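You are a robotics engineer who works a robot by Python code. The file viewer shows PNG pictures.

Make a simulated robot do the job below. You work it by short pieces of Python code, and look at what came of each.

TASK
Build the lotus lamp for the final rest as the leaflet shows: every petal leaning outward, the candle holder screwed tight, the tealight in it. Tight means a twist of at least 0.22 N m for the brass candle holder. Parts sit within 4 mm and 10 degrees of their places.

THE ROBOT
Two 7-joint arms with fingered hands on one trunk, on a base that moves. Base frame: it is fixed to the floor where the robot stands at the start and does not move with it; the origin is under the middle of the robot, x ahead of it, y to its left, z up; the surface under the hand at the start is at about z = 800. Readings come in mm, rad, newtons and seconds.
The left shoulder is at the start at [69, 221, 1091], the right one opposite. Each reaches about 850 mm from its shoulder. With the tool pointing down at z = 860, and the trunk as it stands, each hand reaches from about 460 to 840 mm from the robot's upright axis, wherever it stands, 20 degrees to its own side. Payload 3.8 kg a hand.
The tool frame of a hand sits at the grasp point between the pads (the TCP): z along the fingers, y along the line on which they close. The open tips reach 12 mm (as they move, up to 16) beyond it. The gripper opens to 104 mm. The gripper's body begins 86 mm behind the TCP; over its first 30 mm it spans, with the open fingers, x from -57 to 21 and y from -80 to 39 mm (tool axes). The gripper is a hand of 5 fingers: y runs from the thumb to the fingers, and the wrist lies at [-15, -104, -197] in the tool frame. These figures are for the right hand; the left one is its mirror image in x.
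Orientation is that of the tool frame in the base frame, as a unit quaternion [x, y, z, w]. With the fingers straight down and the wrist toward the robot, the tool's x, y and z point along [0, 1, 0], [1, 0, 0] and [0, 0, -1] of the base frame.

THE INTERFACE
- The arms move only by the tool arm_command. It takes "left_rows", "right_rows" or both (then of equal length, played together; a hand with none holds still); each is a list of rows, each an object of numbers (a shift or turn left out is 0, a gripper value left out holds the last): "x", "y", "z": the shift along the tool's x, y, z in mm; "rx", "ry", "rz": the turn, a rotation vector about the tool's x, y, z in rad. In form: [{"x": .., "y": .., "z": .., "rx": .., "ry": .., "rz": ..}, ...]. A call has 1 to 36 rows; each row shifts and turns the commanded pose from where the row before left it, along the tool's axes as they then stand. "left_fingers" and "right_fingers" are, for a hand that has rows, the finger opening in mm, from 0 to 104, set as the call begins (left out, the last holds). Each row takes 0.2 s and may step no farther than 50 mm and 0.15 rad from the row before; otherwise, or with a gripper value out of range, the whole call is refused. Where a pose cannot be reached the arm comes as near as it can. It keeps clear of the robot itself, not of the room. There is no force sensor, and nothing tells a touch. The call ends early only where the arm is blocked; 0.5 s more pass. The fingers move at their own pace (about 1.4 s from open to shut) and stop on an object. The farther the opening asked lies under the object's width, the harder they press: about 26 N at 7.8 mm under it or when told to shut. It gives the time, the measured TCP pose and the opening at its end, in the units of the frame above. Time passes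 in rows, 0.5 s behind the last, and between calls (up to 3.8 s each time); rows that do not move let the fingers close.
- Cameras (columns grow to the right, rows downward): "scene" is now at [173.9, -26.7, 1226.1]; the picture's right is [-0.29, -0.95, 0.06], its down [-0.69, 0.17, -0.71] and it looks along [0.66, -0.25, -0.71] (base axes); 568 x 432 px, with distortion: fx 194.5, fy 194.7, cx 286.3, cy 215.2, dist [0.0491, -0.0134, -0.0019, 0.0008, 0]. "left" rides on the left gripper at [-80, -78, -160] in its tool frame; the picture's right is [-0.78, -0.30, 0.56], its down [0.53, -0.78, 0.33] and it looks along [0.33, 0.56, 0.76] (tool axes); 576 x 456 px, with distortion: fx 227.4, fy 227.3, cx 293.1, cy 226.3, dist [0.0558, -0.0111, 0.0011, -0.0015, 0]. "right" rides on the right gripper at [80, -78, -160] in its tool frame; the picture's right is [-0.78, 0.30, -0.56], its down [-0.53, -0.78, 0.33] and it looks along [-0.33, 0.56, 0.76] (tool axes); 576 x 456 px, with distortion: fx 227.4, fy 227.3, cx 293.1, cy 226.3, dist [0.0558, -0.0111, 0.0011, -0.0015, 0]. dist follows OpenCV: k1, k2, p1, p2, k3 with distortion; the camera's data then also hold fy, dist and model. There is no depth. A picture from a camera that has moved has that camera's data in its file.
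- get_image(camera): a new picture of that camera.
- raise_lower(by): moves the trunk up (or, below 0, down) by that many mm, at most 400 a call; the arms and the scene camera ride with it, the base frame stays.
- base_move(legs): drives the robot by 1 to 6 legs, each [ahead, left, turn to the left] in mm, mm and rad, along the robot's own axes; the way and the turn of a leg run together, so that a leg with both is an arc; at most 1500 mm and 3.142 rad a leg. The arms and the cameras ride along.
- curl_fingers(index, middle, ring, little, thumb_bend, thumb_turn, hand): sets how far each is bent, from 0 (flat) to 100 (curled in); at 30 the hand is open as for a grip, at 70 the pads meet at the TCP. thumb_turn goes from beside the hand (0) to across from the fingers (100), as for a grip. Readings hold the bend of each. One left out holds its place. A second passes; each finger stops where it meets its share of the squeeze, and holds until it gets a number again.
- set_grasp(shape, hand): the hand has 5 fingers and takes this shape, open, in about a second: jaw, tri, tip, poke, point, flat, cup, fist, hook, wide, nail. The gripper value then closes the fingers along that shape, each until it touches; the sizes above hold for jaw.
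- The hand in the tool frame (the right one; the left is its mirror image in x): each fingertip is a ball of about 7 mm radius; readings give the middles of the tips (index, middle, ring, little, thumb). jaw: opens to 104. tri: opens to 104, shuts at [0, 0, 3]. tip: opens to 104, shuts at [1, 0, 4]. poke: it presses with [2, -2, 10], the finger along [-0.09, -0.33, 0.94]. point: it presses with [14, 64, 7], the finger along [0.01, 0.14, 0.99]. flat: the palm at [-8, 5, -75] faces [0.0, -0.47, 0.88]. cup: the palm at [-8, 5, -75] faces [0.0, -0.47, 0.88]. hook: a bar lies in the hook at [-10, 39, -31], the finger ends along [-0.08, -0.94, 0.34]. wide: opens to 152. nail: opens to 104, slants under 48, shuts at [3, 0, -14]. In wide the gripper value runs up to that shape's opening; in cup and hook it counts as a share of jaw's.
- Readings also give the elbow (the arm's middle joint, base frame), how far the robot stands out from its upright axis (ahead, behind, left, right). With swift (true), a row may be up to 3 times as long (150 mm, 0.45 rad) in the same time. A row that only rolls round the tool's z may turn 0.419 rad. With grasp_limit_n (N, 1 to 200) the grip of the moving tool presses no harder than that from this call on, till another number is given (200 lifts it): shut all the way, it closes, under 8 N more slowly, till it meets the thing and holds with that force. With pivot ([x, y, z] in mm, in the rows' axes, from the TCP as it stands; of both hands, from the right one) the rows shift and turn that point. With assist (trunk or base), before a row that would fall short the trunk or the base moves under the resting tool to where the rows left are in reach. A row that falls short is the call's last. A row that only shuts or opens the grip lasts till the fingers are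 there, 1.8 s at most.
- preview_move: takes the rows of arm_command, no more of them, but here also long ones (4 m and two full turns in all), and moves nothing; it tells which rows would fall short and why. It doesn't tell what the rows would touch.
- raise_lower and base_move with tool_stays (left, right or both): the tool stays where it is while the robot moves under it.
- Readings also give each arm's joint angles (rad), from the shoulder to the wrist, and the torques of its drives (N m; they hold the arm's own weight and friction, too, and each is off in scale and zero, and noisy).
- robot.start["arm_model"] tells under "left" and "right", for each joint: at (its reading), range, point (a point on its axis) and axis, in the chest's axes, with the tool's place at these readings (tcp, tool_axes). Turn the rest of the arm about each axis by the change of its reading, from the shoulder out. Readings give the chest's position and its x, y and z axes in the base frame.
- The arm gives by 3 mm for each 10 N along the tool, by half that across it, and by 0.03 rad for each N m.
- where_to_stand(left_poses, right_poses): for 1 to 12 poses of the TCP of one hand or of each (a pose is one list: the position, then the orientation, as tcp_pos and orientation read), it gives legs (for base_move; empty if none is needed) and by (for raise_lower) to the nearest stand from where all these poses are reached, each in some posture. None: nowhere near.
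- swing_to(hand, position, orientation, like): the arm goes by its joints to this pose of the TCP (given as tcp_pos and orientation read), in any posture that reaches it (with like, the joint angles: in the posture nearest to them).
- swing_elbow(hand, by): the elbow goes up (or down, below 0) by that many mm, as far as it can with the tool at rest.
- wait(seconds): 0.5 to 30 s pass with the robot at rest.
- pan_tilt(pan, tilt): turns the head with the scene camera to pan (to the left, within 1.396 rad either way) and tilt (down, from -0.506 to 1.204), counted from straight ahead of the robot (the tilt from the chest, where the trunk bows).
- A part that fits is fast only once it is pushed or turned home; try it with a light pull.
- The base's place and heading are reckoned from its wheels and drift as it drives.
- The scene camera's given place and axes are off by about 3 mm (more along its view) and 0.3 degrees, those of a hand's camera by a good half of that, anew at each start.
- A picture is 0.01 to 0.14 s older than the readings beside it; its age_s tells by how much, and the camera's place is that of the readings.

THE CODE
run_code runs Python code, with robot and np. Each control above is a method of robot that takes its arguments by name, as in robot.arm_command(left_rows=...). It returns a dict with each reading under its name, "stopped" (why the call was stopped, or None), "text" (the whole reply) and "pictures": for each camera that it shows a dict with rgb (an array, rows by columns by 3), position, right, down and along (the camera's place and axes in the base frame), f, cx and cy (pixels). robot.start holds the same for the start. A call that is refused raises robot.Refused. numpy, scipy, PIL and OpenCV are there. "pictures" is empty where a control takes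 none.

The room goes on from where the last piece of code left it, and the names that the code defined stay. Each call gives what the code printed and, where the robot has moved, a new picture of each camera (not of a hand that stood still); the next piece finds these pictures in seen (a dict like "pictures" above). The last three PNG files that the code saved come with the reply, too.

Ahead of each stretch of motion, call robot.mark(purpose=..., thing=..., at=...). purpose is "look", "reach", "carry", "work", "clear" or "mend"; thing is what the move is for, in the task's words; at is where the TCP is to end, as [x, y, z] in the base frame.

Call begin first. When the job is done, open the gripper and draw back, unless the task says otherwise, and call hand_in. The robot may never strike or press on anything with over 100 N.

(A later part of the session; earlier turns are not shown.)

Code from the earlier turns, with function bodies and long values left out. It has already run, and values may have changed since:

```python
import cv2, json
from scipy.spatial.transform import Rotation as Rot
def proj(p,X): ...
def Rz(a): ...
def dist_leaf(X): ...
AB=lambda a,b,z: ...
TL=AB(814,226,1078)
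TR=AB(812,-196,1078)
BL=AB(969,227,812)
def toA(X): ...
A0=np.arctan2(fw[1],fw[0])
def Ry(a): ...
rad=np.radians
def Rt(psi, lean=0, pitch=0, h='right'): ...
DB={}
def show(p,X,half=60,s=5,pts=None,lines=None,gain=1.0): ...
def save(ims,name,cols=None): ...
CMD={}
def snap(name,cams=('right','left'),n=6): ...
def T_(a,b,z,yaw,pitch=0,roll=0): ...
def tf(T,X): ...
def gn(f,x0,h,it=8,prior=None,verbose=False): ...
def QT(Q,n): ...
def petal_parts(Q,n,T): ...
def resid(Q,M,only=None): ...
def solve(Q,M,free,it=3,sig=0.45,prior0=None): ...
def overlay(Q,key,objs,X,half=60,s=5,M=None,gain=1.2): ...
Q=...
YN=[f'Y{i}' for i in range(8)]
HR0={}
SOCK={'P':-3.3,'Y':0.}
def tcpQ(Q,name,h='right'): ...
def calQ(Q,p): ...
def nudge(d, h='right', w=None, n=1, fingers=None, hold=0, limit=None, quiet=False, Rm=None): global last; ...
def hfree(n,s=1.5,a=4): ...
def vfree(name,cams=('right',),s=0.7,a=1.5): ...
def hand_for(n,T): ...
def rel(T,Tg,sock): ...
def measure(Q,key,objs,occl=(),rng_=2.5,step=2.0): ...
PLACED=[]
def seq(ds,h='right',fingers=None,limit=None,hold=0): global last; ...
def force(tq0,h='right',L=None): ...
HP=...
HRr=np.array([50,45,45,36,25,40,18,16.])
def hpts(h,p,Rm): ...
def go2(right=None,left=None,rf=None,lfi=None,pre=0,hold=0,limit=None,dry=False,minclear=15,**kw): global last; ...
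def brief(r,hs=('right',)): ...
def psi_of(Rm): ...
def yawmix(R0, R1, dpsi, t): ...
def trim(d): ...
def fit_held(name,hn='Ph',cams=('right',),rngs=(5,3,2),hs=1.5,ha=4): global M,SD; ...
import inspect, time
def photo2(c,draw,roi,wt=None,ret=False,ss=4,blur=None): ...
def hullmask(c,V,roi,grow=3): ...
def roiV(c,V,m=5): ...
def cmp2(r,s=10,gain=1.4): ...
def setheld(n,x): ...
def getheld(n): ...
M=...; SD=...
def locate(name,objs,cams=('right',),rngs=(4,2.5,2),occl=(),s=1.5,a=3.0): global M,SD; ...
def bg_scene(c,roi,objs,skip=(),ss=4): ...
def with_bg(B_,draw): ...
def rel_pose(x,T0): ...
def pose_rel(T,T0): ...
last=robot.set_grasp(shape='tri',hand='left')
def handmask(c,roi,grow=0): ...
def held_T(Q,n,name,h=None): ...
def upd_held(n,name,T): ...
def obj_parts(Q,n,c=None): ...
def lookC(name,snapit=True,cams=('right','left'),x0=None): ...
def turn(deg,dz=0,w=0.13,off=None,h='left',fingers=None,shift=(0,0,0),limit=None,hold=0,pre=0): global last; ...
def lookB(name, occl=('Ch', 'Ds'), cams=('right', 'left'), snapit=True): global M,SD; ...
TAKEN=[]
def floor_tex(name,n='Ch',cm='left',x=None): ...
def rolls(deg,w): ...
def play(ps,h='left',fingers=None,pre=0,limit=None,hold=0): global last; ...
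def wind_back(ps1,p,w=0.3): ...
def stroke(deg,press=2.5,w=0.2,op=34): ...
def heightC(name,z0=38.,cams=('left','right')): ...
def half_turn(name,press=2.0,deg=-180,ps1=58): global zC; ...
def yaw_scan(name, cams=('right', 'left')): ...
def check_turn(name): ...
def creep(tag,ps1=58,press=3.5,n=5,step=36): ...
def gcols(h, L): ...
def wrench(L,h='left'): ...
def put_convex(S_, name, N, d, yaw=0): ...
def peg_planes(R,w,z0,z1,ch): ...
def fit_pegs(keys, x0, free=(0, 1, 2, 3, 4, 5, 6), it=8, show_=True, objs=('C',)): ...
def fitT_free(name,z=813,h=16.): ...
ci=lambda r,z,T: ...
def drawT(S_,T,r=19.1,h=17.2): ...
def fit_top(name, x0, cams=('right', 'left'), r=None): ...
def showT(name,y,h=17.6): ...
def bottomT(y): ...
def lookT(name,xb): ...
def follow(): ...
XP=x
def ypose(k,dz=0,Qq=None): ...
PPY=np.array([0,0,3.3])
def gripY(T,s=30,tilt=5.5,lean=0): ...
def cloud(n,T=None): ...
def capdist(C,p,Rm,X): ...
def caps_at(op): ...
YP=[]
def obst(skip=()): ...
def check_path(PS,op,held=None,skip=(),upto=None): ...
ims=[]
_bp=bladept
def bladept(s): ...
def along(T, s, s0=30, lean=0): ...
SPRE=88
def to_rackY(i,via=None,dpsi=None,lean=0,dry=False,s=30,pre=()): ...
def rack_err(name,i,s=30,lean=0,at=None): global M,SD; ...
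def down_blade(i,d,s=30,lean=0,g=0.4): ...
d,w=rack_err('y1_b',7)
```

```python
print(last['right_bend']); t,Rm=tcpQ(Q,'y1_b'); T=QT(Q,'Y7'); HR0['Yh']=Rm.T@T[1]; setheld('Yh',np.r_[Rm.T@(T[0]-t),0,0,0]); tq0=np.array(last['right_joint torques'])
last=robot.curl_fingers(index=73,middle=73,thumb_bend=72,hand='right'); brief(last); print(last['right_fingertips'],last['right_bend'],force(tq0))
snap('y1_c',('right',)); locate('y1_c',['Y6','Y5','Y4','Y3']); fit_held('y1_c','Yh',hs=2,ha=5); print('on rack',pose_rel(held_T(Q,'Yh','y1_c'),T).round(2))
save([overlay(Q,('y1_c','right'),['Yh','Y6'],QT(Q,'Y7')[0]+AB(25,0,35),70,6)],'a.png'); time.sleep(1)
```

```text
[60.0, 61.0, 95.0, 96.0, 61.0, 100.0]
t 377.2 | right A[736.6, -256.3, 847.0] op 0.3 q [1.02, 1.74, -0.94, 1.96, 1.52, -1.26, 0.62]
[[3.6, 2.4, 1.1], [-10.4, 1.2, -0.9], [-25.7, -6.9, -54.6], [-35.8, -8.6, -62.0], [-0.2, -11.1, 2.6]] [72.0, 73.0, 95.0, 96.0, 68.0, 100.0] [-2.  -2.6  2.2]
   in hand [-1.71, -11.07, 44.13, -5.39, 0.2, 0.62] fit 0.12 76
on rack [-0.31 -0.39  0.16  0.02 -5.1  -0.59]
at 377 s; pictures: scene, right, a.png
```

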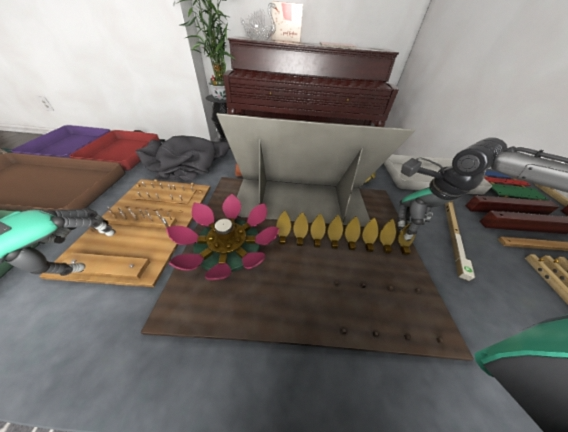

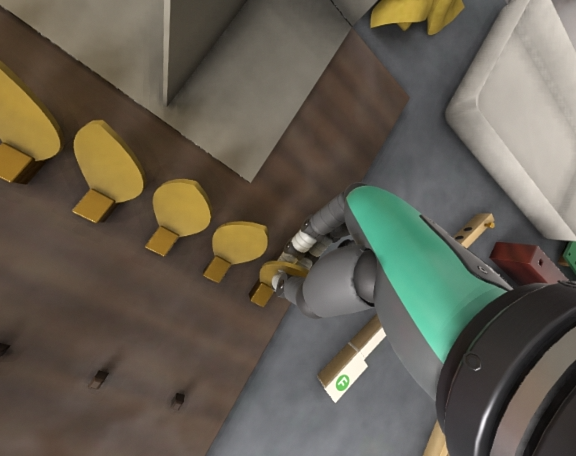

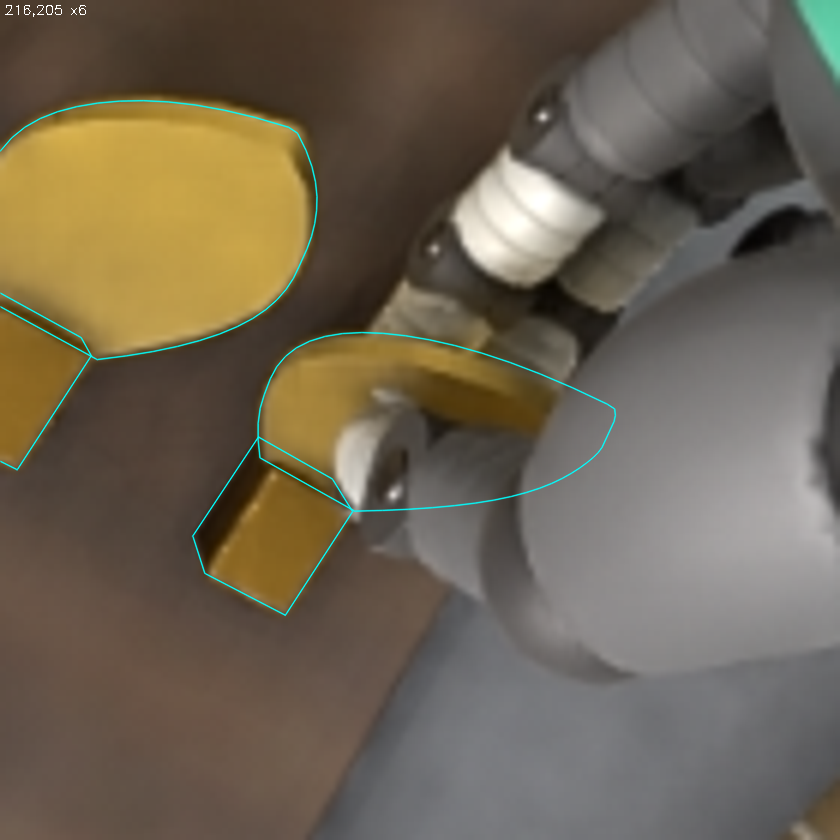

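```python
last=robot.curl_fingers(index=70,middle=70,thumb_bend=75,hand='right'); brief(last); print(last['right_fingertips'],last['right_bend'],force(tq0))
snap('y1_d',('right',)); locate('y1_d',['Y6','Y5','Y4','Y3']); fit_held('y1_d','Yh',hs=2,ha=5); print('on rack',pose_rel(held_T(Q,'Yh','y1_d'),T).round(2))
save([overlay(Q,('y1_d','right'),['Yh','Y6'],QT(Q,'Y7')[0]+AB(25,0,35),70,6)],'a.png'); time.sleep(1)
```

```text
t 378.5 | right A[734.6, -256.1, 849.2] op 0.3 q [1.02, 1.74, -0.94, 1.96, 1.52, -1.26, 0.62]
[[4.9, 12.3, 5.9], [-9.1, 13.0, 7.1], [-25.7, -6.9, -54.6], [-35.8, -8.6, -62.0], [3.4, 0.2, 1.1]] [63.0, 64.0, 95.0, 96.0, 72.0, 100.0] [ 0.8 -1.8  0.5]
   in hand [-1.53, -9.49, 43.31, 0.71, -2.39, -0.17] fit 0.15 62
on rack [ 0.66 -0.61  0.82 -1.94  0.96  1.24]
at 378 s; pictures: scene, a.png
```

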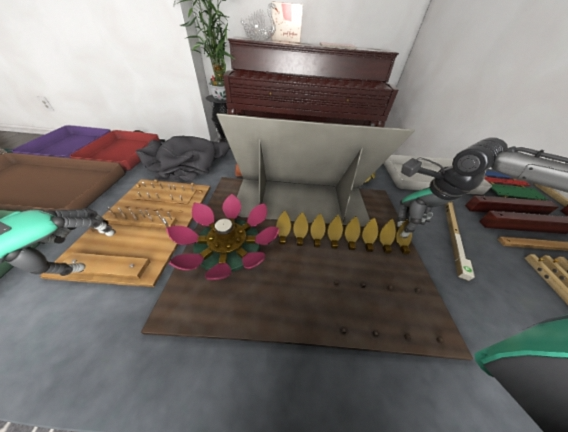

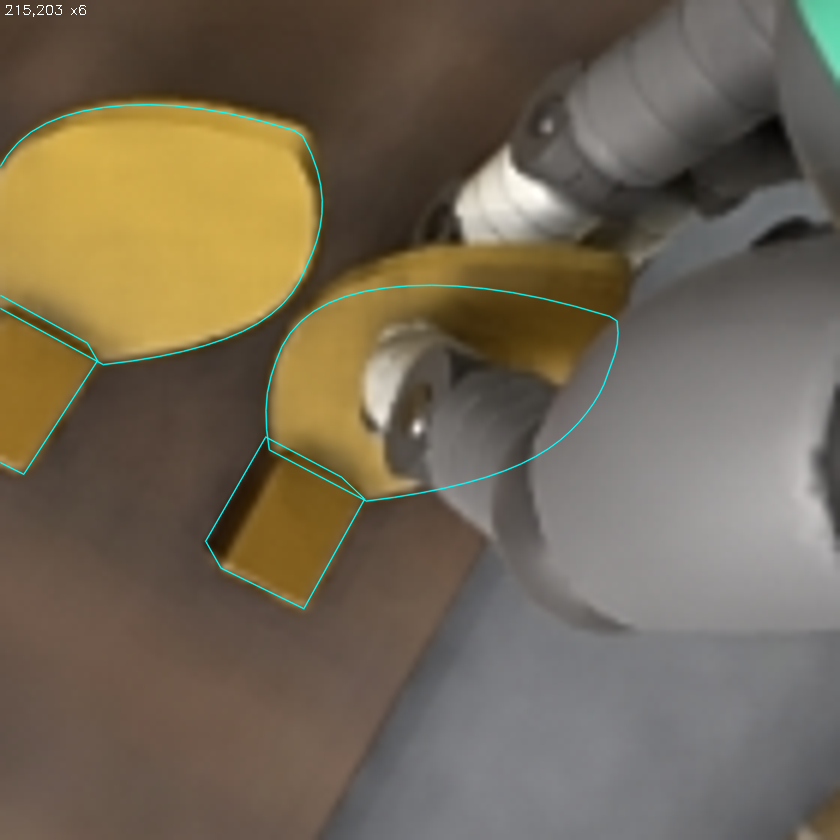

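```python
nudge([0,0,0],fingers=0.4,limit=200,hold=2); print(last['right_fingertips'],last['right_bend'],force(tq0))
def refitY(name,T,cands=(-6,0,6)):
    # try a few tilts about the foot, keep the best fit
    t,Rm=tcpQ(Q,name); best=None
    for a in cands:
        upd_held('Yh',name,(T[0],T[1]@Ry(rad(a)))); Q0=dict(Q)
        for rg in (5,3,2):
            M_=measure(Q,(name,'right'),['Yh'],rng_=rg,step=1.5); e,_=solve(Q,M_,hfree('Yh',2,5),prior0={k:Q0[k] for k in hfree('Yh')})
        r=np.concatenate(resid(Q,M_)); sc=(np.abs(r)<0.6).sum()
        if best is None or sc>best[0]: best=(sc,getheld('Yh'),e)
    setheld('Yh',best[1]); print('   in hand',best[1].round(2),'inliers',best[0],'fit %.2f'%best[2])
snap('y1_e',('right',)); locate('y1_e',['Y6','Y5','Y4','Y3']); refitY('y1_e',T); print('on rack',pose_rel(held_T(Q,'Yh','y1_e'),T).round(2))
save([overlay(Q,('y1_e','right'),['Yh','Y6'],QT(Q,'Y7')[0]+AB(25,0,35),70,6)],'a.png'); time.sleep(1)
```

```text
t 379.8 | right A[734.8, -257.0, 849.1] op 0.3 q [1.02, 1.74, -0.94, 1.96, 1.52, -1.26, 0.62]
[[6.1, 10.3, 5.3], [-8.0, 9.0, 4.7], [-25.2, -6.3, -63.7], [-35.7, -6.0, -69.0], [3.4, -1.7, 1.6]] [66.0, 68.0, 100.0, 100.0, 73.0, 100.0] [-2.2 -0.5  0.7]
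   in hand [ -0.77 -11.29  44.71   5.24  -1.6    3.9 ] inliers 75 fit 0.17
on rack [-0.93 -0.44  0.58 -3.05  5.44 -2.68]
at 380 s; pictures: scene, a.png
```

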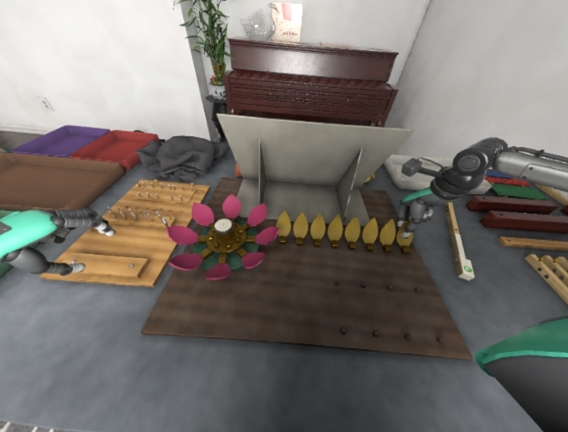

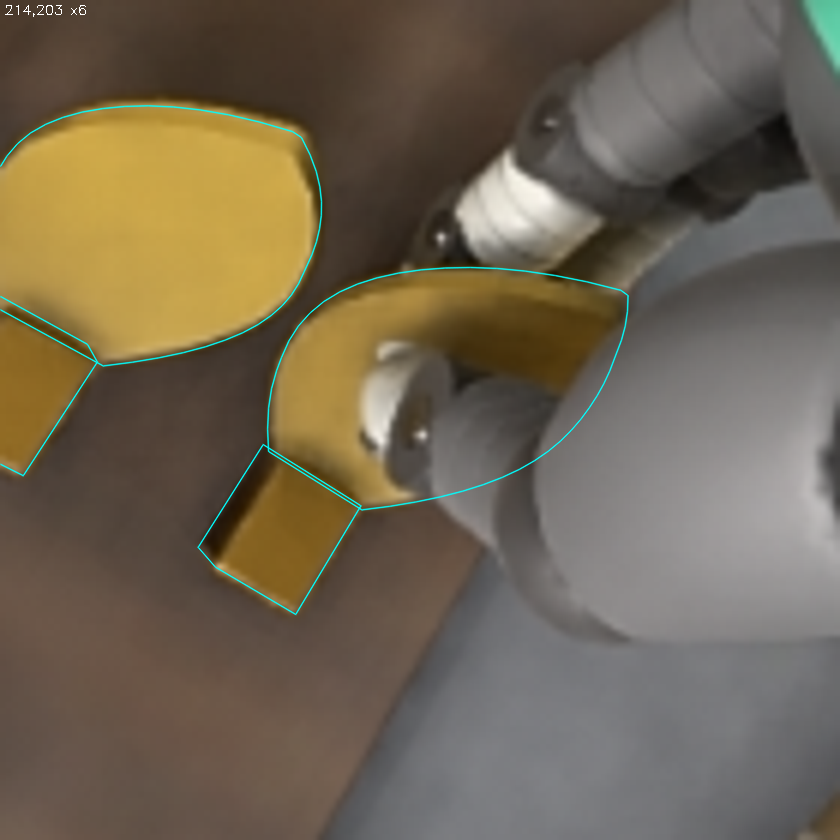

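```python
robot.mark(purpose="mend",thing="yellow petal",at=CMD['right'][0].tolist())
nudge([0,0,0],fingers=18); print(last['right_fingertips'],last['right_bend'])
d,w=rack_err('y1_f',7); tq0=np.array(last['right_joint torques'])
nudge([0,0,0],fingers=1.5); print(last['right_fingertips'],last['right_bend'],force(tq0))
T=QT(Q,'Y7'); snap('y1_g',('right',)); locate('y1_g',['Y6','Y5','Y4','Y3']); refitY('y1_g',T); print('on rack',pose_rel(held_T(Q,'Yh','y1_g'),T).round(2))
save([overlay(Q,('y1_g','right'),['Yh','Y6'],QT(Q,'Y7')[0]+AB(25,0,35),70,6)],'a.png'); time.sleep(1)
```

```text
t 381.3 | right A[734.5, -256.6, 848.7] op 17.7 q [1.02, 1.74, -0.94, 1.96, 1.52, -1.26, 0.63]
[[7.5, 16.1, 3.9], [-8.0, 16.9, 4.0], [-23.5, -8.1, -58.7], [-37.3, -8.3, -62.8], [-0.3, -16.0, 3.1]] [63.0, 62.0, 97.0, 97.0, 63.0, 100.0]
y1_f fit 0.38 target in tool [-0.79  1.35 -0.94] turn [ 0.2 -0.2 -0.1]
t 382.8 | right A[734.8, -256.7, 848.6] op 0.0 q [1.02, 1.74, -0.94, 1.96, 1.52, -1.26, 0.63]
[[9.9, 5.5, 4.1], [-7.6, 5.1, 3.1], [-24.6, -6.5, -59.9], [-35.8, -7.6, -66.3], [1.0, -7.0, 2.0]] [70.0, 71.0, 98.0, 99.0, 69.0, 100.0] [-0.7 -0.4  0.5]
   in hand [ -1.19 -11.58  44.19   0.16  -0.26   0.48] inliers 73 fit 0.12
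on rack [-1.11 -0.32  0.57 -0.45  0.2  -0.23]
at 383 s; pictures: scene, a.png
```

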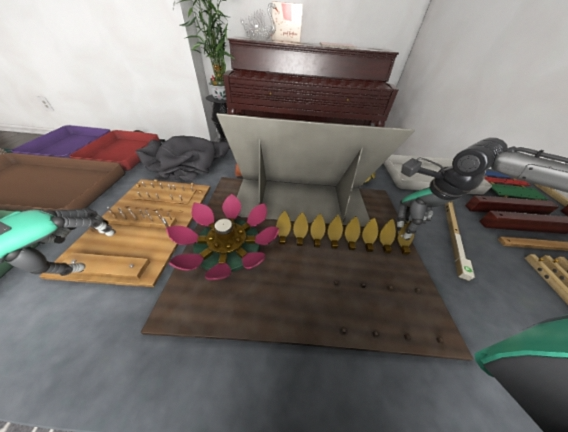

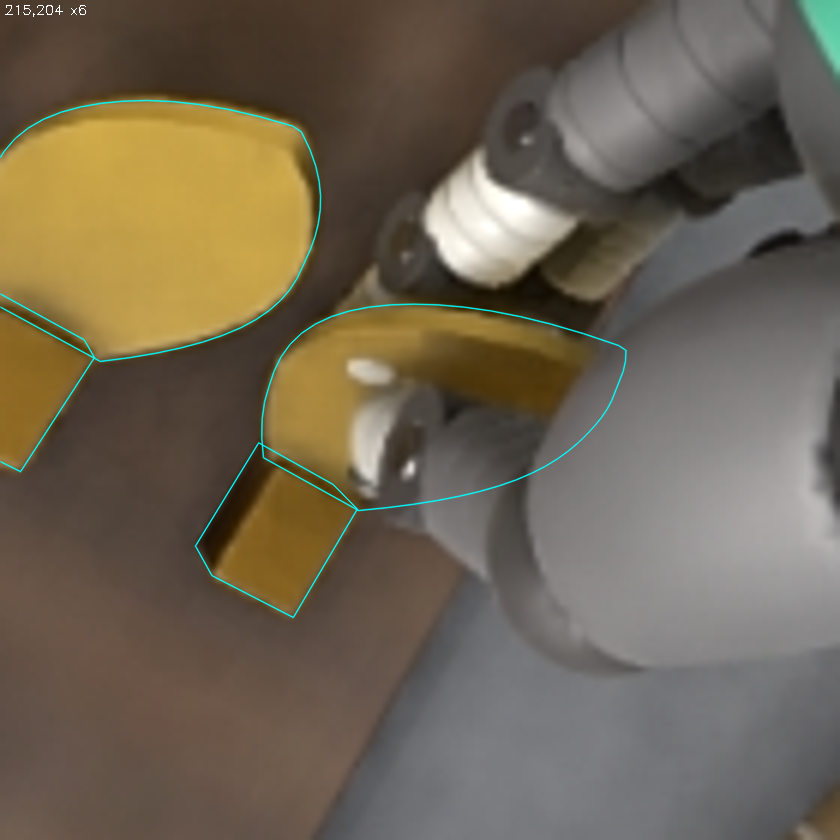

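```python
robot.mark(purpose="carry",thing="yellow petal",at=gripY(ypose(2))[0].tolist())
seq([[0,0,z] for z in(2.5,4,5,6,4)]); print(last['right_fingertips'],last['right_bend'],force(tq0)); TAKEN.append('Y7')
snap('y1_u',('right',)); locate('y1_u',['Y6','Y5','Y4','Y3']); fit_held('y1_u','Yh',hs=2,ha=6,rngs=(6,4,3,2)); print('over rack',pose_rel(held_T(Q,'Yh','y1_u'),T).round(2))
c=calQ(Q,DB['y1_u','right'])
save([overlay(Q,('y1_u','right'),['Yh','Y6'],QT(Q,'Y7')[0]+AB(15,0,35),70,6)],'a.png'); time.sleep(1)
```

```text
t 384.2 | right A[736.5, -255.8, 870.2] op 0.0 q [1.04, 1.74, -0.9, 1.96, 1.55, -1.32, 0.62]
[[9.9, 5.5, 4.1], [-8.8, 5.9, 2.6], [-24.9, -3.9, -66.7], [-37.5, -5.6, -70.7], [1.0, -7.0, 2.0]] [70.0, 70.0, 100.0, 100.0, 69.0, 100.0] [ 1.3  0.4 -0.6]
   in hand [-1.18, -11.87, 44.56, 0.63, 0.58, -1.19] fit 0.21 76
over rack [-0.74 -0.2  22.93  1.08  0.69  0.86]
at 384 s; pictures: scene, right, a.png
```

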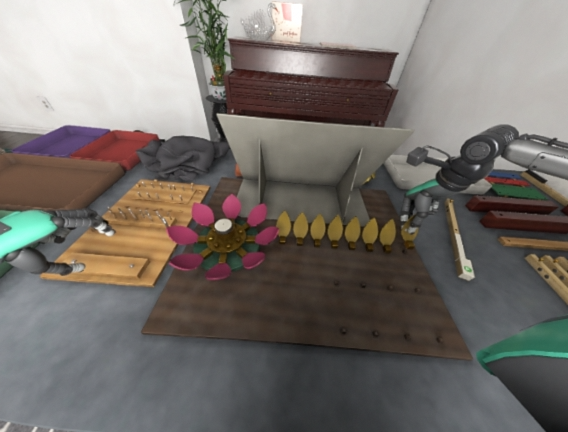

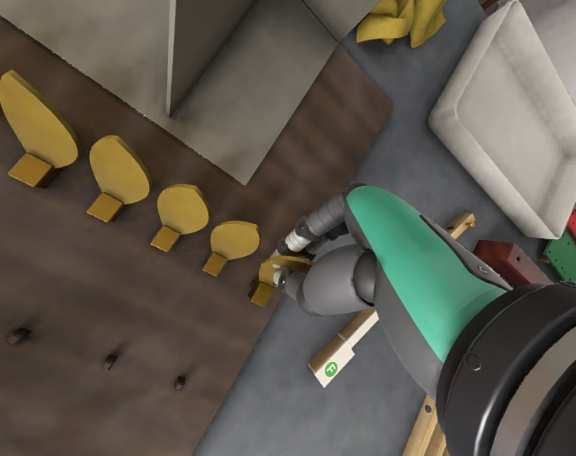

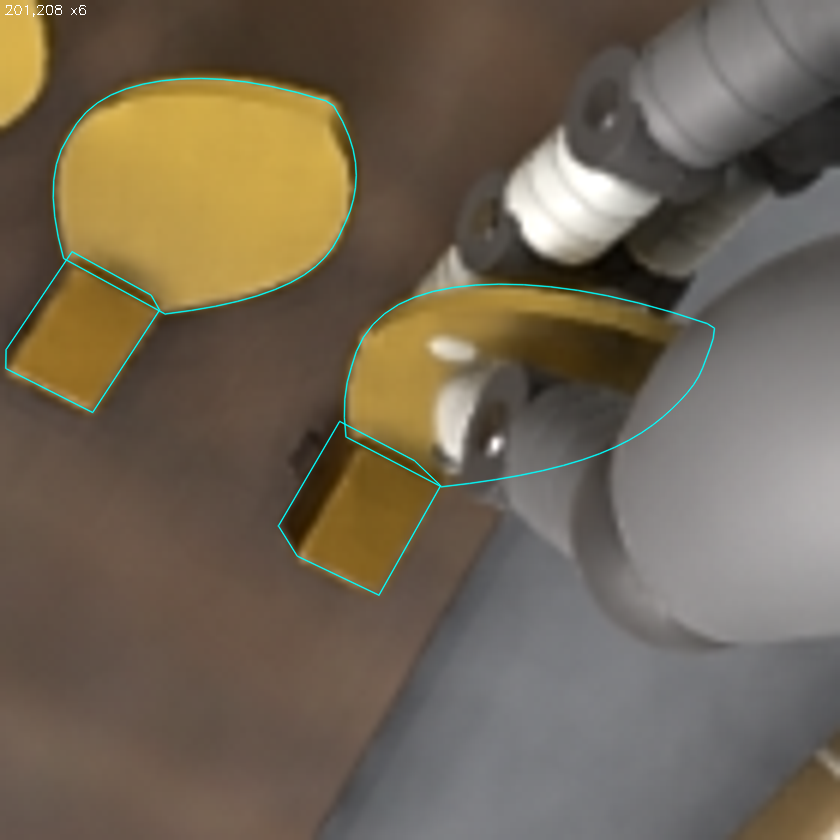

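```python
def foot_way(a,b,z,yaw): return hand_for('Yh',T_(a,b,z,yaw))
W=[foot_way(650,-250,838,3),foot_way(628,-185,838,15)]
PS=go2(W,dry=True,v=26,w=0.08); print(check_path(PS,0,'Yh')); go2(W,v=26,w=0.08); print(last['right_fingertips'],last['right_bend'])
snap('y1_v',('right',)); locate('y1_v',['Y6','Y5','Y4','Y3','Y2'],occl=['Yh']); fit_held('y1_v','Yh',hs=2,ha=6,rngs=(5,3,2))
c=calQ(Q,DB['y1_v','right']); T=QT(Q,'Y7'); sq=np.array([[1,1],[1,-1],[-1,-1],[-1,1],[1,1]])
save([overlay(Q,('y1_v','right'),['Yh','Y6'],held_T(Q,'Yh','y1_v')[0]+AB(15,0,35),70,6),show(c,T[0]+[0,0,5],20,20,gain=2,lines=[tf(T,np.c_[sq*[9,7.25],np.zeros(5)]),tf(T,np.c_[sq*3.3,np.full(5,10.)])])],'a.png'); time.sleep(1)
```

```text
rows 7 clear leaflet/other hand (56, 455) 
(np.float64(11.3), np.float64(14.1))
rows 7 clear leaflet/other hand (56, 455) 
t 386.0 | right A[657.3, -176.7, 875.0] op 0.0 q [1.03, 1.8, -0.86, 2.33, 1.52, -1.31, 0.73]
   err right [ 0.6 -0.7  2. ]
[[8.3, 4.9, 4.1], [-10.3, 4.8, 3.1], [-24.9, -3.9, -66.7], [-37.5, -5.6, -70.7], [-0.1, -6.5, 2.4]] [70.0, 71.0, 100.0, 100.0, 69.0, 100.0]
   in hand [-2.29, -12.06, 44.09, 0.59, -0.43, 1.11] fit 0.10 77
at 386 s; pictures: scene, right, a.png
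```

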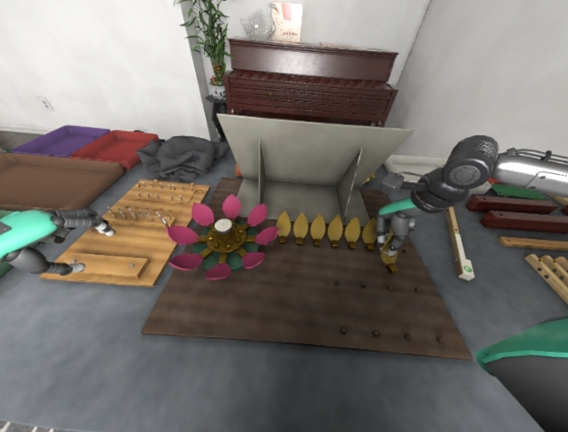

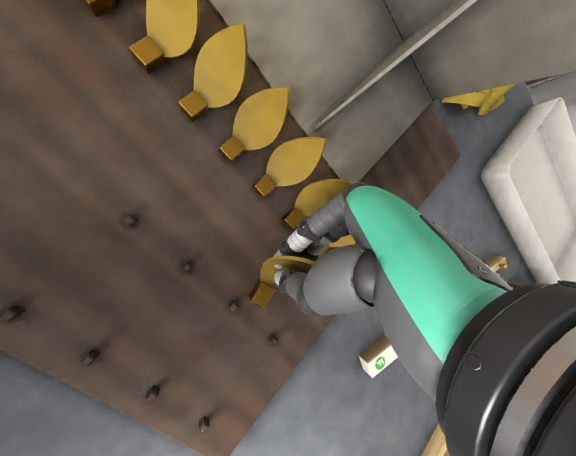

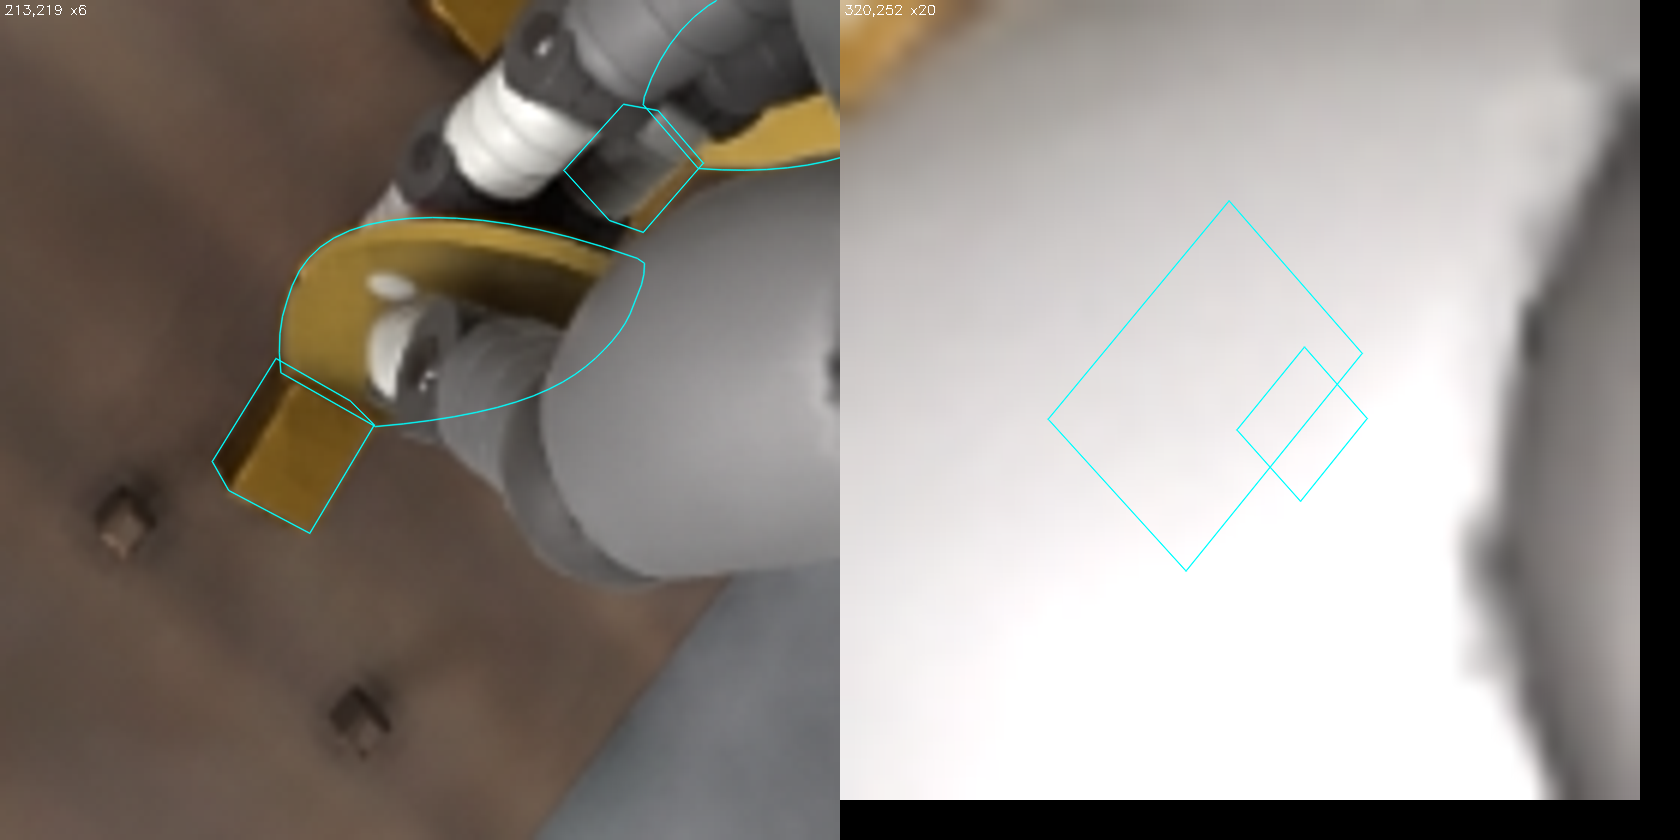

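```python
snap('y1_v',('scene',),n=12); T=QT(Q,'Y7'); print(Q['P.L'],Q['P.W'],Q['P.H'],Q['Y7.a']-Q['Y6.a'],[round(Q[f'Y{i}.a'],2) for i in range(8)])
c=calQ(Q,DB['y1_u','right']); L=[tf(T,np.c_[sq*[9,7.25],np.zeros(5)]),tf(T,np.c_[sq*3.3,np.full(5,0.)])]
print(locate('y1_v',['Y6','Y5','Y4','Y3','Y2','Y1','B']+PLACED,('scene',),s=3,a=5,occl=['T','C','Ds']))
cs=calQ(Q,DB['y1_v','scene'])
save([show(c,T[0]+[0,0,3],16,24,gain=2.2),show(c,T[0]+[0,0,3],16,24,gain=2.2,lines=L),show(cs,T[0]+[0,0,3],16,24,gain=2.2,lines=L+[tf(T,np.c_[sq*3.3,np.full(5,10.)])])],'a.png'); time.sleep(1)
```

```text
23.479394230425044 14.204497653867312 14.023453790464789 1.0094767710149881 [701.12, 701.84, 702.93, 703.63, 704.49, 705.53, 706.14, 707.15]
0.26833750870067585
at 386 s; pictures: none, as the robot has not moved
```

```python
save([show(c,T[0]+[0,0,3],12,24,gain=2.2),show(c,T[0]+[0,0,3],12,24,gain=2.2,lines=L),show(cs,T[0]+[0,0,3],12,24,gain=2.2,lines=L+[tf(T,np.c_[sq*3.3,np.full(5,10.)])])],'b.png'); print(1)
```

```text
1
at 386 s; pictures: b.png
```

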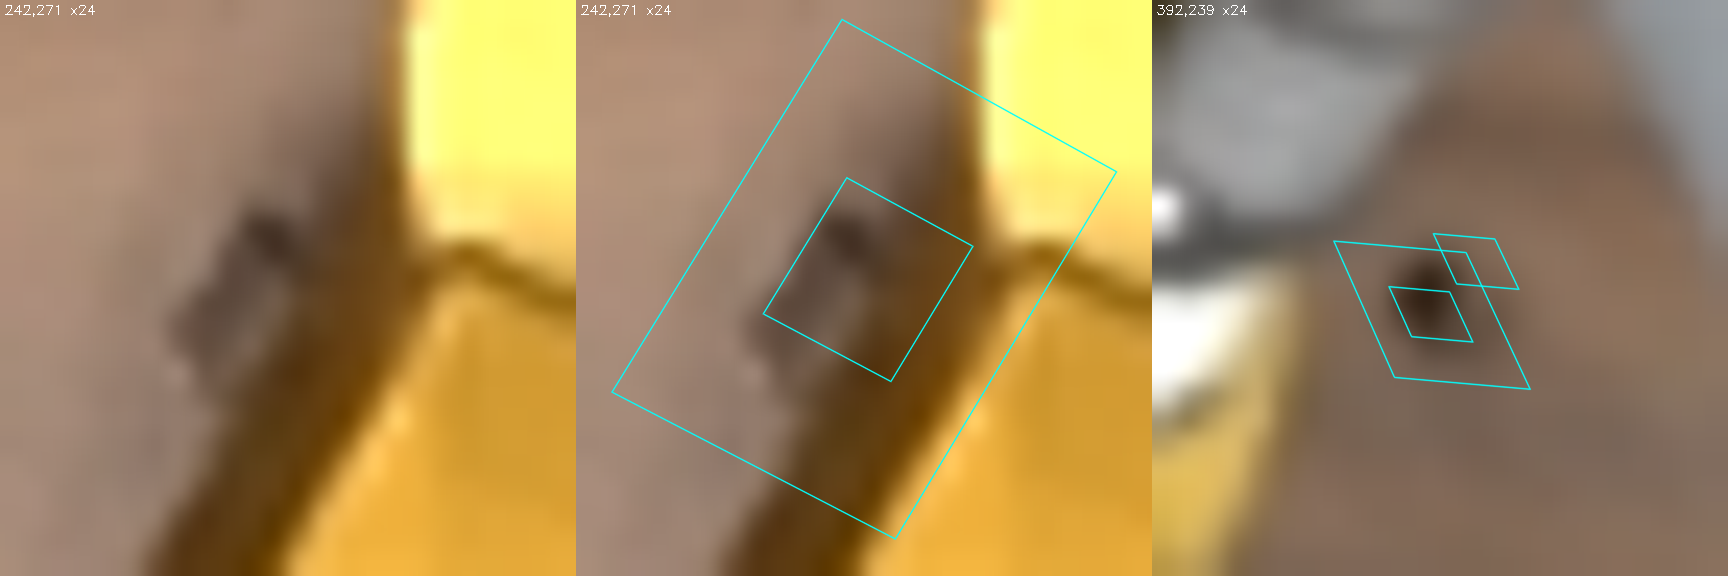

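```python
SOCK['Y']=-1.45
def ytarget(k,dz,out=0): T=ypose(k,dz); return hand_for('Yh',(tf(T,[out,0,0]),T[1]))
def to_pegY(k,via,dry=False,zt=906,v=28,w=0.1):
    z0=ypose(k)[0][2]; W=[foot_way(*u) for u in via]+[ytarget(k,zt-z0,2.5),ytarget(k,30,2),ytarget(k,13.5,0.5)]
    PS=go2(W,dry=True,v=v,w=w); ck=check_path(PS,0,'Yh'); print('   hand, petal to things',ck)
    if dry: return
    if ck[0]<5 or ck[1]<3.5: raise RuntimeError('too near')
    go2(W,v=v,w=w); print('   tips',last['right_fingertips'][0],last['right_fingertips'][4])
def lookY(name,k,cams=('right','left'),hs=1.5,ha=4,rngs=(4,2.5,2),snapit=True):
    global M,SD
    if snapit: snap(name,cams)
    Q0=dict(Q); F=vfree(name,cams,1.5,3.0); F.update(hfree('Yh',hs,ha)); F.update({'B.a':.3,'B.b':.3,'B.yaw':.2})
    for rg in rngs:
        M=sum([measure(Q,(name,c),['B','Yh']+PLACED+YP,['Ds','C','T'],rng_=rg,step=1.5) for c in cams],[]); e,SD=solve(Q,M,F,prior0={q:Q0[q] for q in F if q[0]!='v'})
    follow(); d,w=rel(held_T(Q,'Yh',name),ypose(k),SOCK['Y'])
    print(name,'fit %.2f'%e,'lamp',[round(Q[q],2) for q in('B.a','B.b','B.yaw')],'in hand',getheld('Yh').round(2),'n',sum(len(m['w']) for m in M if m['obj']=='Yh'),'\n   socket-peg (rad,tan,up)',d.round(2),'deg',w.round(2)); return d,w
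def viewY(name,k,fn='a.png'):
    X=ypose(k,12)[0]; save([overlay(Q,(name,'right'),['Yh','Ds'],X,60,7,M),overlay(Q,(name,'left'),['Yh','Ds'],X,52,8,M,gain=1.6)],fn)
to_pegY(2,[(620,-50,846,45),(632,40,900,70),(655,150,906,100)])
d,w=lookY('y1_h',2); viewY('y1_h',2)
```

```text
rows 22 clear leaflet/other hand (107, 79) 
   hand, petal to things (np.float64(31.1), np.float64(6.2))
rows 22 clear leaflet/other hand (107, 79) 
t 390.9 | right A[643.2, 264.7, 895.3] op 0.0 q [1.59, 0.09, -1.26, 1.32, 1.42, -1.64, -0.46]
   err right [-1.3  2.6 -1.4]
   tips [7.4, 5.3, 3.4] [-0.1, -6.5, 2.4]
y1_h fit 0.23 lamp [673.84, 201.92, 6.82] in hand [ -2.16 -12.06  44.57   0.93   0.47   3.18] n 61 
   socket-peg (rad,tan,up) [ 2.89  0.85 11.62] deg [-0.1   0.5  -1.92]
at 391 s; pictures: scene, right, a.png
```

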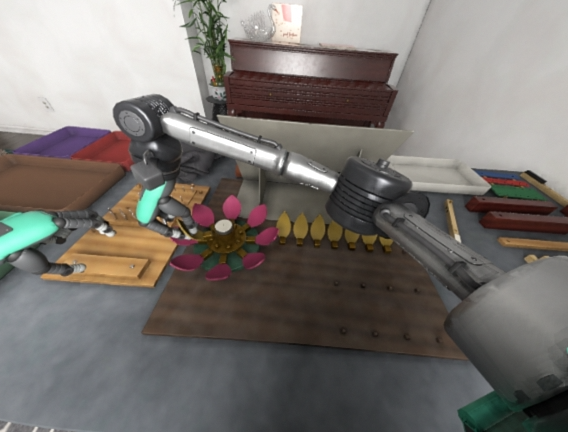

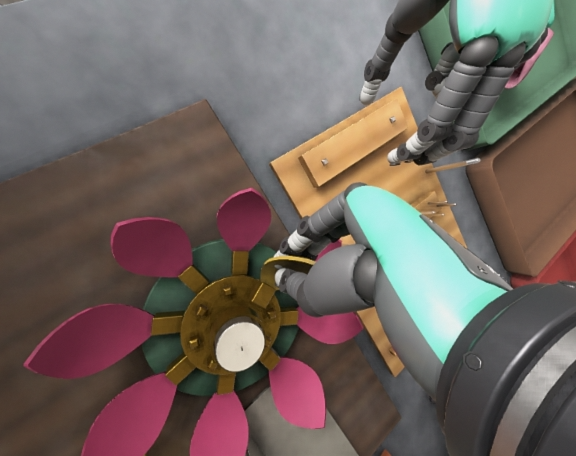

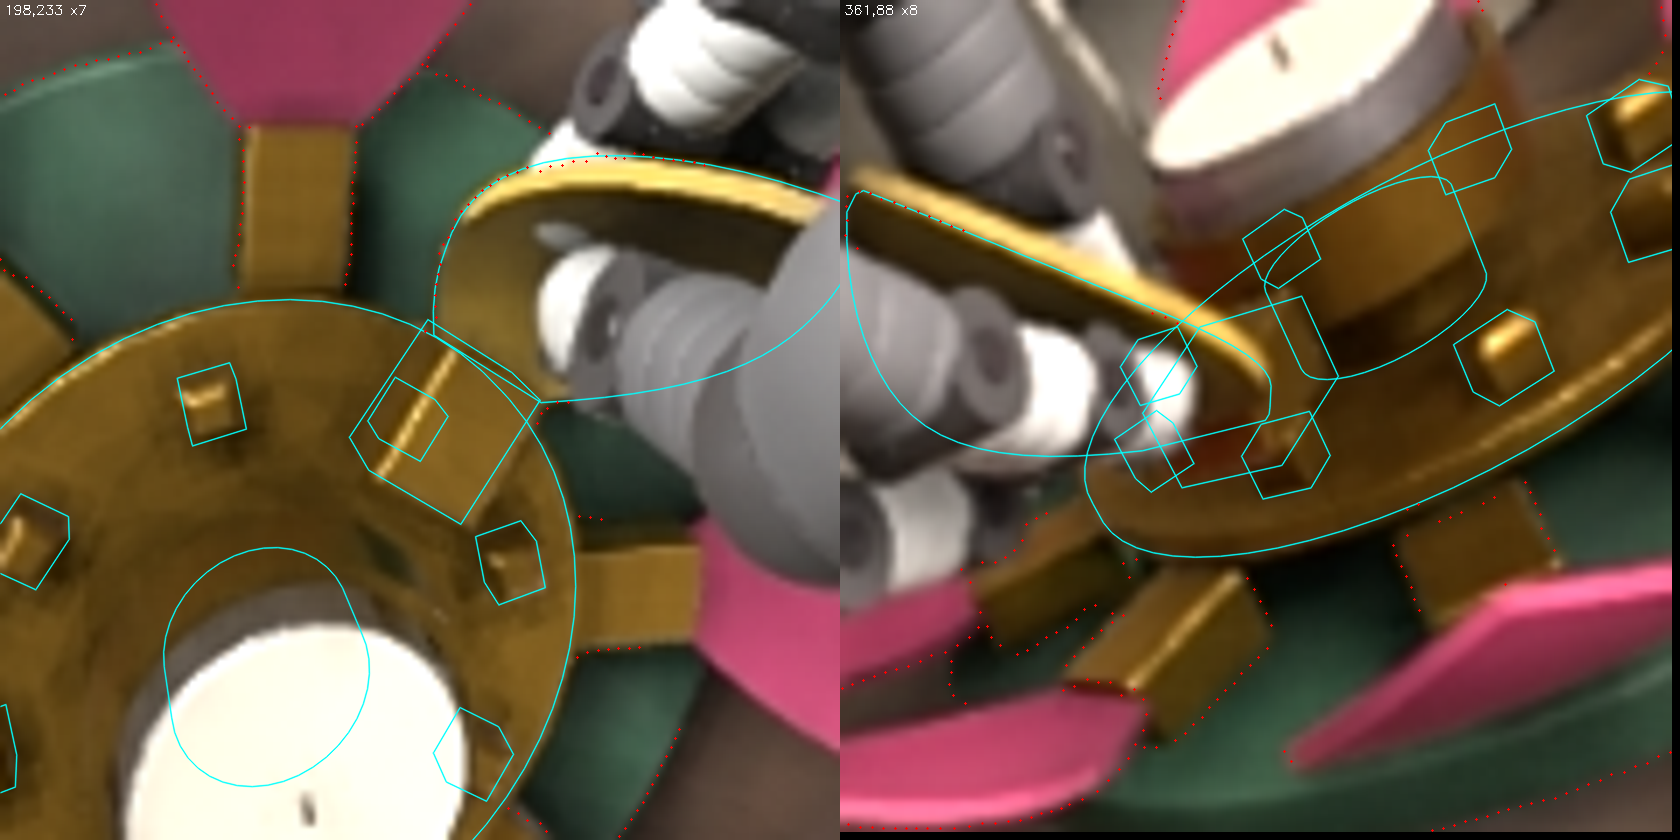

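```python
def foot_planes(bv=0.7):
    L,W,H=Q['Y.L']/2,Q['Y.W']/2,Q['Y.H']
    N=[[1,0,0],[-1,0,0],[0,1,0],[0,-1,0],[0,0,1],[0,0,-1],[0,1,1],[0,-1,1],[-1,0,1],[-1,1,0],[-1,-1,0]]
    return np.array(N,float),np.array([L,L,W,W,H,0,W+H-bv,W+H-bv,L+H-bv,L+W-bv,L+W-bv])
def fit_foot(name,T,cm='right',bg=None,free=(0,1,5),it=6,own=True):
    c=calQ(Q,DB[name,cm]); Pp=petal_parts(Q,'Yx',T); V=Pp['Yxf'][0]; roi=roiV(c,V,7); wt=hullmask(c,V,roi,3)*(1-hullmask(c,Pp['Yxb'][0],roi,1))*handmask(c,roi,3)
    B_=bg_scene(c,roi,['B','Ds','C','T']+PLACED+YP if bg is None else bg,skip=('Bs','Bt')+(('Dsp%d'%KNOW,) if KNOW is not None else ())); N,dd=foot_planes(); fr=list(free)
    def full(y): x=np.zeros(6); x[fr]=y; return x
    def one(y,ret=False):
        def d(S_): S_.frame(rel_pose(full(y),T)); put_convex(S_,'f',N,dd)
        return photo2(c,with_bg(B_,d),roi,wt,ret)
    f=lambda y:np.r_[one(y),15*y/np.array([2,2,1,3,3,4.])[fr]]; st=np.array([.2,.2,.3,1,1,1.])[fr]
    starts=[np.zeros(len(fr))]+[np.r_[u,np.zeros(len(fr)-2)] for u in((1,0),(-1,0),(0,1),(0,-1))]; y0=min(starts,key=lambda y:(f(y)**2).sum())
    y,e=gn(f,y0,st,it=it); return rel_pose(full(y),T),full(y),cmp2(one(y,True),9,1.6)
KNOW=None; ims=[]
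for nm in('y1_u','y1_v'):
    fit_held(nm,'Yh',hs=2,ha=6,rngs=(4,3,2)); Tn,y,im=fit_foot(nm,held_T(Q,'Yh',nm),bg=[]); print(nm,y.round(2)); ims+=im
H_ref=getheld('Yh'); KNOW=2
def lookY(name,k,hs=1.5,ha=3,rngs=(4,2.5,2),snapit=True):
    global M,SD,KNOW,IMS
    KNOW=k
    if snapit: snap(name,('right','left'))
    Q0=dict(Q); F=vfree(name,('right',),1.5,3.0); F.update(hfree('Yh',hs,ha)); F['Yh.hz']=hs/2; F.update({'B.a':.3,'B.b':.3,'B.yaw':.2})
    for rg in rngs:
        M=measure(Q,(name,'right'),['B','Yh']+PLACED+YP,['Ds','C','T'],rng_=rg,step=1.5); e,SD=solve(Q,M,F,prior0={q:Q0[q] for q in F if q[0]!='v'})
    follow(); T=held_T(Q,'Yh',name); Tn,y,IMS=fit_foot(name,T); y[5]*=.6; Tn=rel_pose(y,T); upd_held('Yh',name,Tn); d,w=rel(Tn,ypose(k),SOCK['Y'])
    print(name,'fit %.2f'%e,'lamp',[round(Q[q],2) for q in('B.a','B.b','B.yaw')],'in hand',getheld('Yh').round(2),'foot shift',y[[0,1,5]].round(2),'\n   socket-peg (rad,tan,up)',d.round(2),'deg',w.round(2)); return d,w
def viewY(name,k,fn='a.png'):
    X=ypose(k,12)[0]; locate(name,['B']+PLACED,('left',),occl=['Ds','C','T','Yh']+YP,rngs=(3,2)); save([overlay(Q,(name,'right'),['Yh','Ds'],X,50,7),overlay(Q,(name,'left'),['Yh','Ds'],X,44,8,gain=1.6),np.vstack(IMS)],fn); time.sleep(.5)
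d,w=lookY('y1_h',2,snapit=False); viewY('y1_h',2)
x,e,n=fit_pegs([('y1_h','right')],np.r_[0,0,XP[2],-5,35,XP[5],XP[6]],free=(0,1,3),objs=('C','T','Yh'),show_=False); print('pegs',x.round(2),e,n)
```

```text
in hand [-1.41, -11.79, 44.99, 0.65, 0.37, -0.74] fit 0.18 74
y1_u [-0.25 -0.17  0.    0.    0.    0.68]
   in hand [-2.42, -11.99, 44.44, 0.7, -0.42, 1.02] fit 0.11 77
y1_v [-0.11 -0.22  0.    0.    0.    0.11]
y1_h fit 0.20 lamp [673.86, 201.93, 6.83] in hand [ -3.18 -12.37  44.4    0.81  -1.52   0.3 ] foot shift [-0.19  0.27  0.04] 
   socket-peg (rad,tan,up) [ 2.69 -0.26 11.87] deg [-0.63  0.35  1.53]
pegs [ 0.07 -0.61 20.03 -4.93 35.    6.58  8.82] 4.303693586403094 4
at 391 s; pictures: none, as the robot has not moved
```

```python
def alignY(name,k,d,w,up,g=None,rot=0.7,steps=2):
    Tg=ypose(k); s=SOCK['Y']; T=held_T(Q,'Yh',name); t,Rm=tcpQ(Q,name); wv=-rot*(Tg[1]@rad(w)); s0=tf(T,[s,0,0]); dd=Tg[1]@(np.array([0,0,up])-d); dd=trim(dd) if g is None else dd*[g,g,1]
    nudge(s0+dd+Rot.from_rotvec(wv).as_matrix()@(t-s0)-t,w=wv,n=steps,quiet=True)
alignY('y1_h',2,d,w,10.8,rot=0)
d,w=lookY('y1_h2',2,hs=1); viewY('y1_h2',2)
```

```text
y1_h2 fit 0.22 lamp [673.86, 201.93, 6.79] in hand [ -3.17 -12.39  44.44   0.96  -1.4    0.17] foot shift [-0.16  0.27 -0.07] 
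   socket-peg (rad,tan,up) [ 0.14 -1.14 11.96] deg [-0.44  0.39  1.55]
at 392 s; pictures: scene
```

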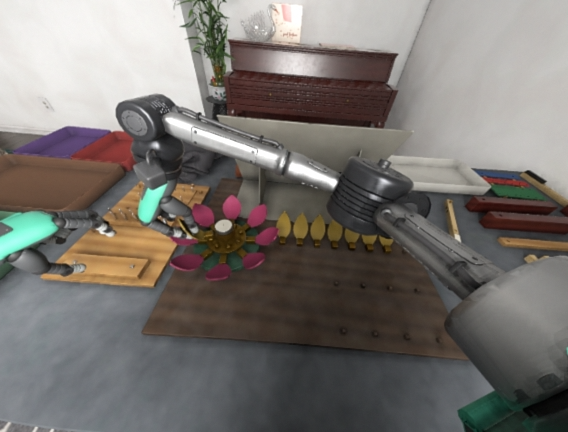

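```python
NPIC=[0]
def viewY(name,k,fn=None):
    NPIC[0]+=1; fn=fn or 'v%d.png'%(NPIC[0]%20)
    X=ypose(k,12)[0]; locate(name,['B']+PLACED,('left',),occl=['Ds','C','T','Yh']+YP,rngs=(3,2)); save([overlay(Q,(name,'right'),['Yh','Ds'],X,50,6),overlay(Q,(name,'left'),['Yh','Ds'],X,50,6,gain=1.6),np.vstack(IMS)[:600]],fn)
robot.mark(purpose="work",thing="yellow petal",at=ytarget(2,0)[0].tolist()); tq0=np.array(last['right_joint torques']); Tg=ypose(2)
seq([Tg[1]@[-0.2,0.8,-1.6],[0,0,-1.8],[0,0,-1.8],[0,0,-1.8]]); print(force(tq0))
d,w=lookY('y1_i',2,hs=1.5,ha=4); viewY('y1_i',2)
```

```text
t 392.5 | right A[643.2, 260.5, 889.5] op 0.0 q [1.58, 0.11, -1.26, 1.34, 1.41, -1.63, -0.46]
[ 0.4 -0.  -1. ]
y1_i fit 0.21 lamp [673.84, 201.91, 6.79] in hand [ -3.84 -12.66  44.58   1.52  -1.39  -0.15] foot shift [-0.44 -0.4   0.55] 
   socket-peg (rad,tan,up) [-1.01  0.08  6.46] deg [-0.35  0.91  1.9 ]
at 393 s; pictures: scene, right, v1.png
```

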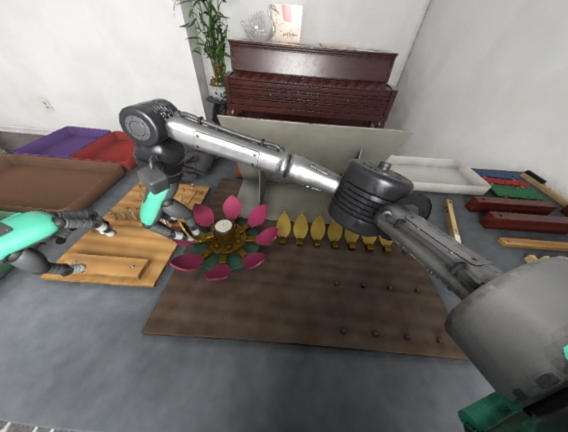

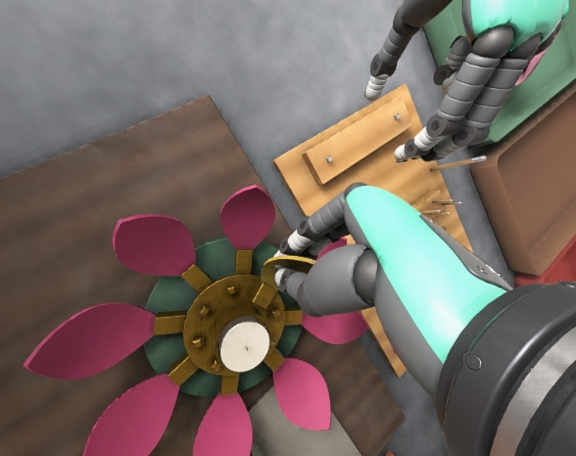

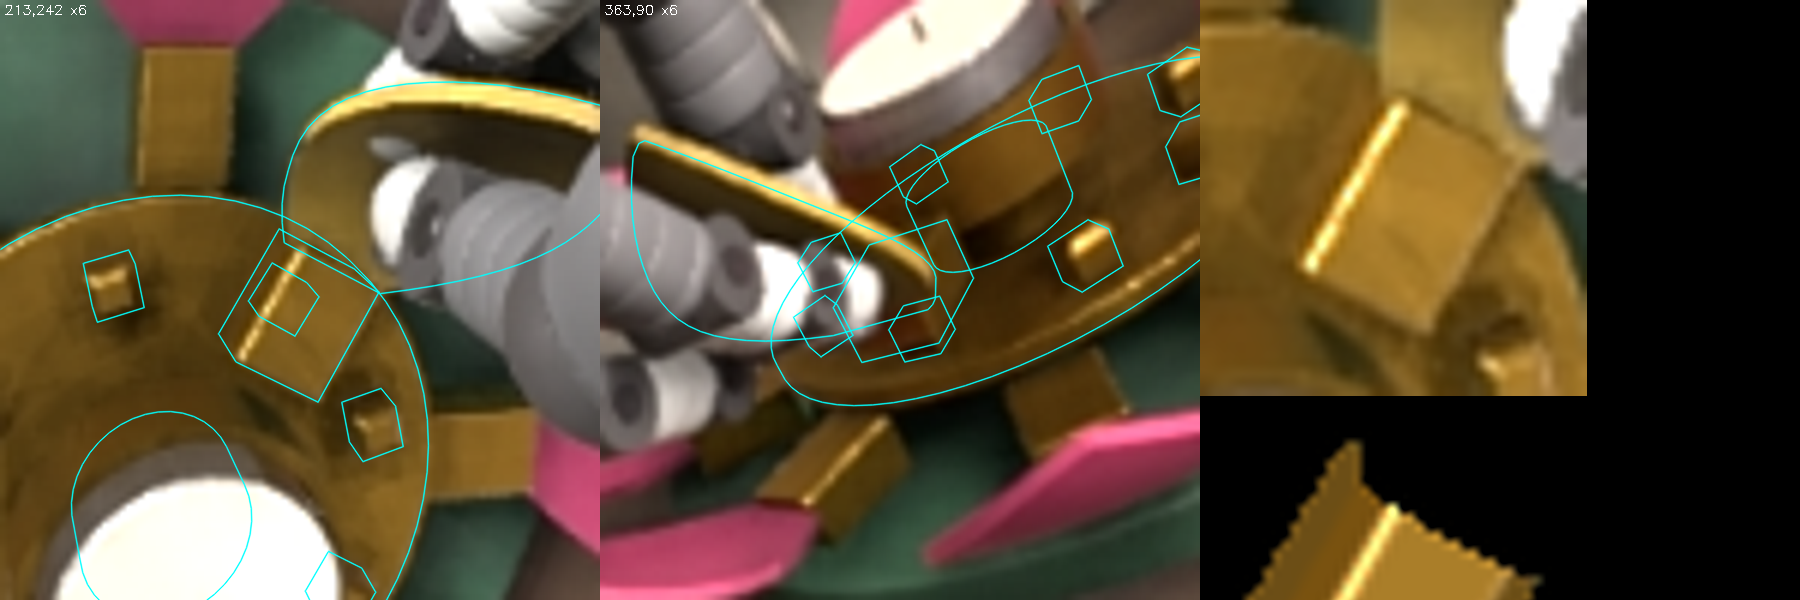

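```python
seq([Tg[1]@[0.5,0,-2],[0,0,-2.2],[0,0,-2.2],[0,0,-1.8]]); print(force(tq0))
d,w=lookY('y1_s',2,hs=1.5,ha=4); viewY('y1_s',2)
```

```text
t 393.4 | right A[641.9, 259.6, 881.6] op 0.0 q [1.57, 0.11, -1.27, 1.34, 1.4, -1.62, -0.46]
[-1.2  0.1 -2.2]
y1_s fit 0.22 lamp [673.83, 201.88, 6.77] in hand [ -4.6  -13.61  44.91   3.14  -1.52  -0.71] foot shift [-0.87 -0.72  0.44] 
   socket-peg (rad,tan,up) [-0.9  -0.33 -1.68] deg [-0.22  2.59  2.47]
at 393 s; pictures: scene, right, v2.png
```

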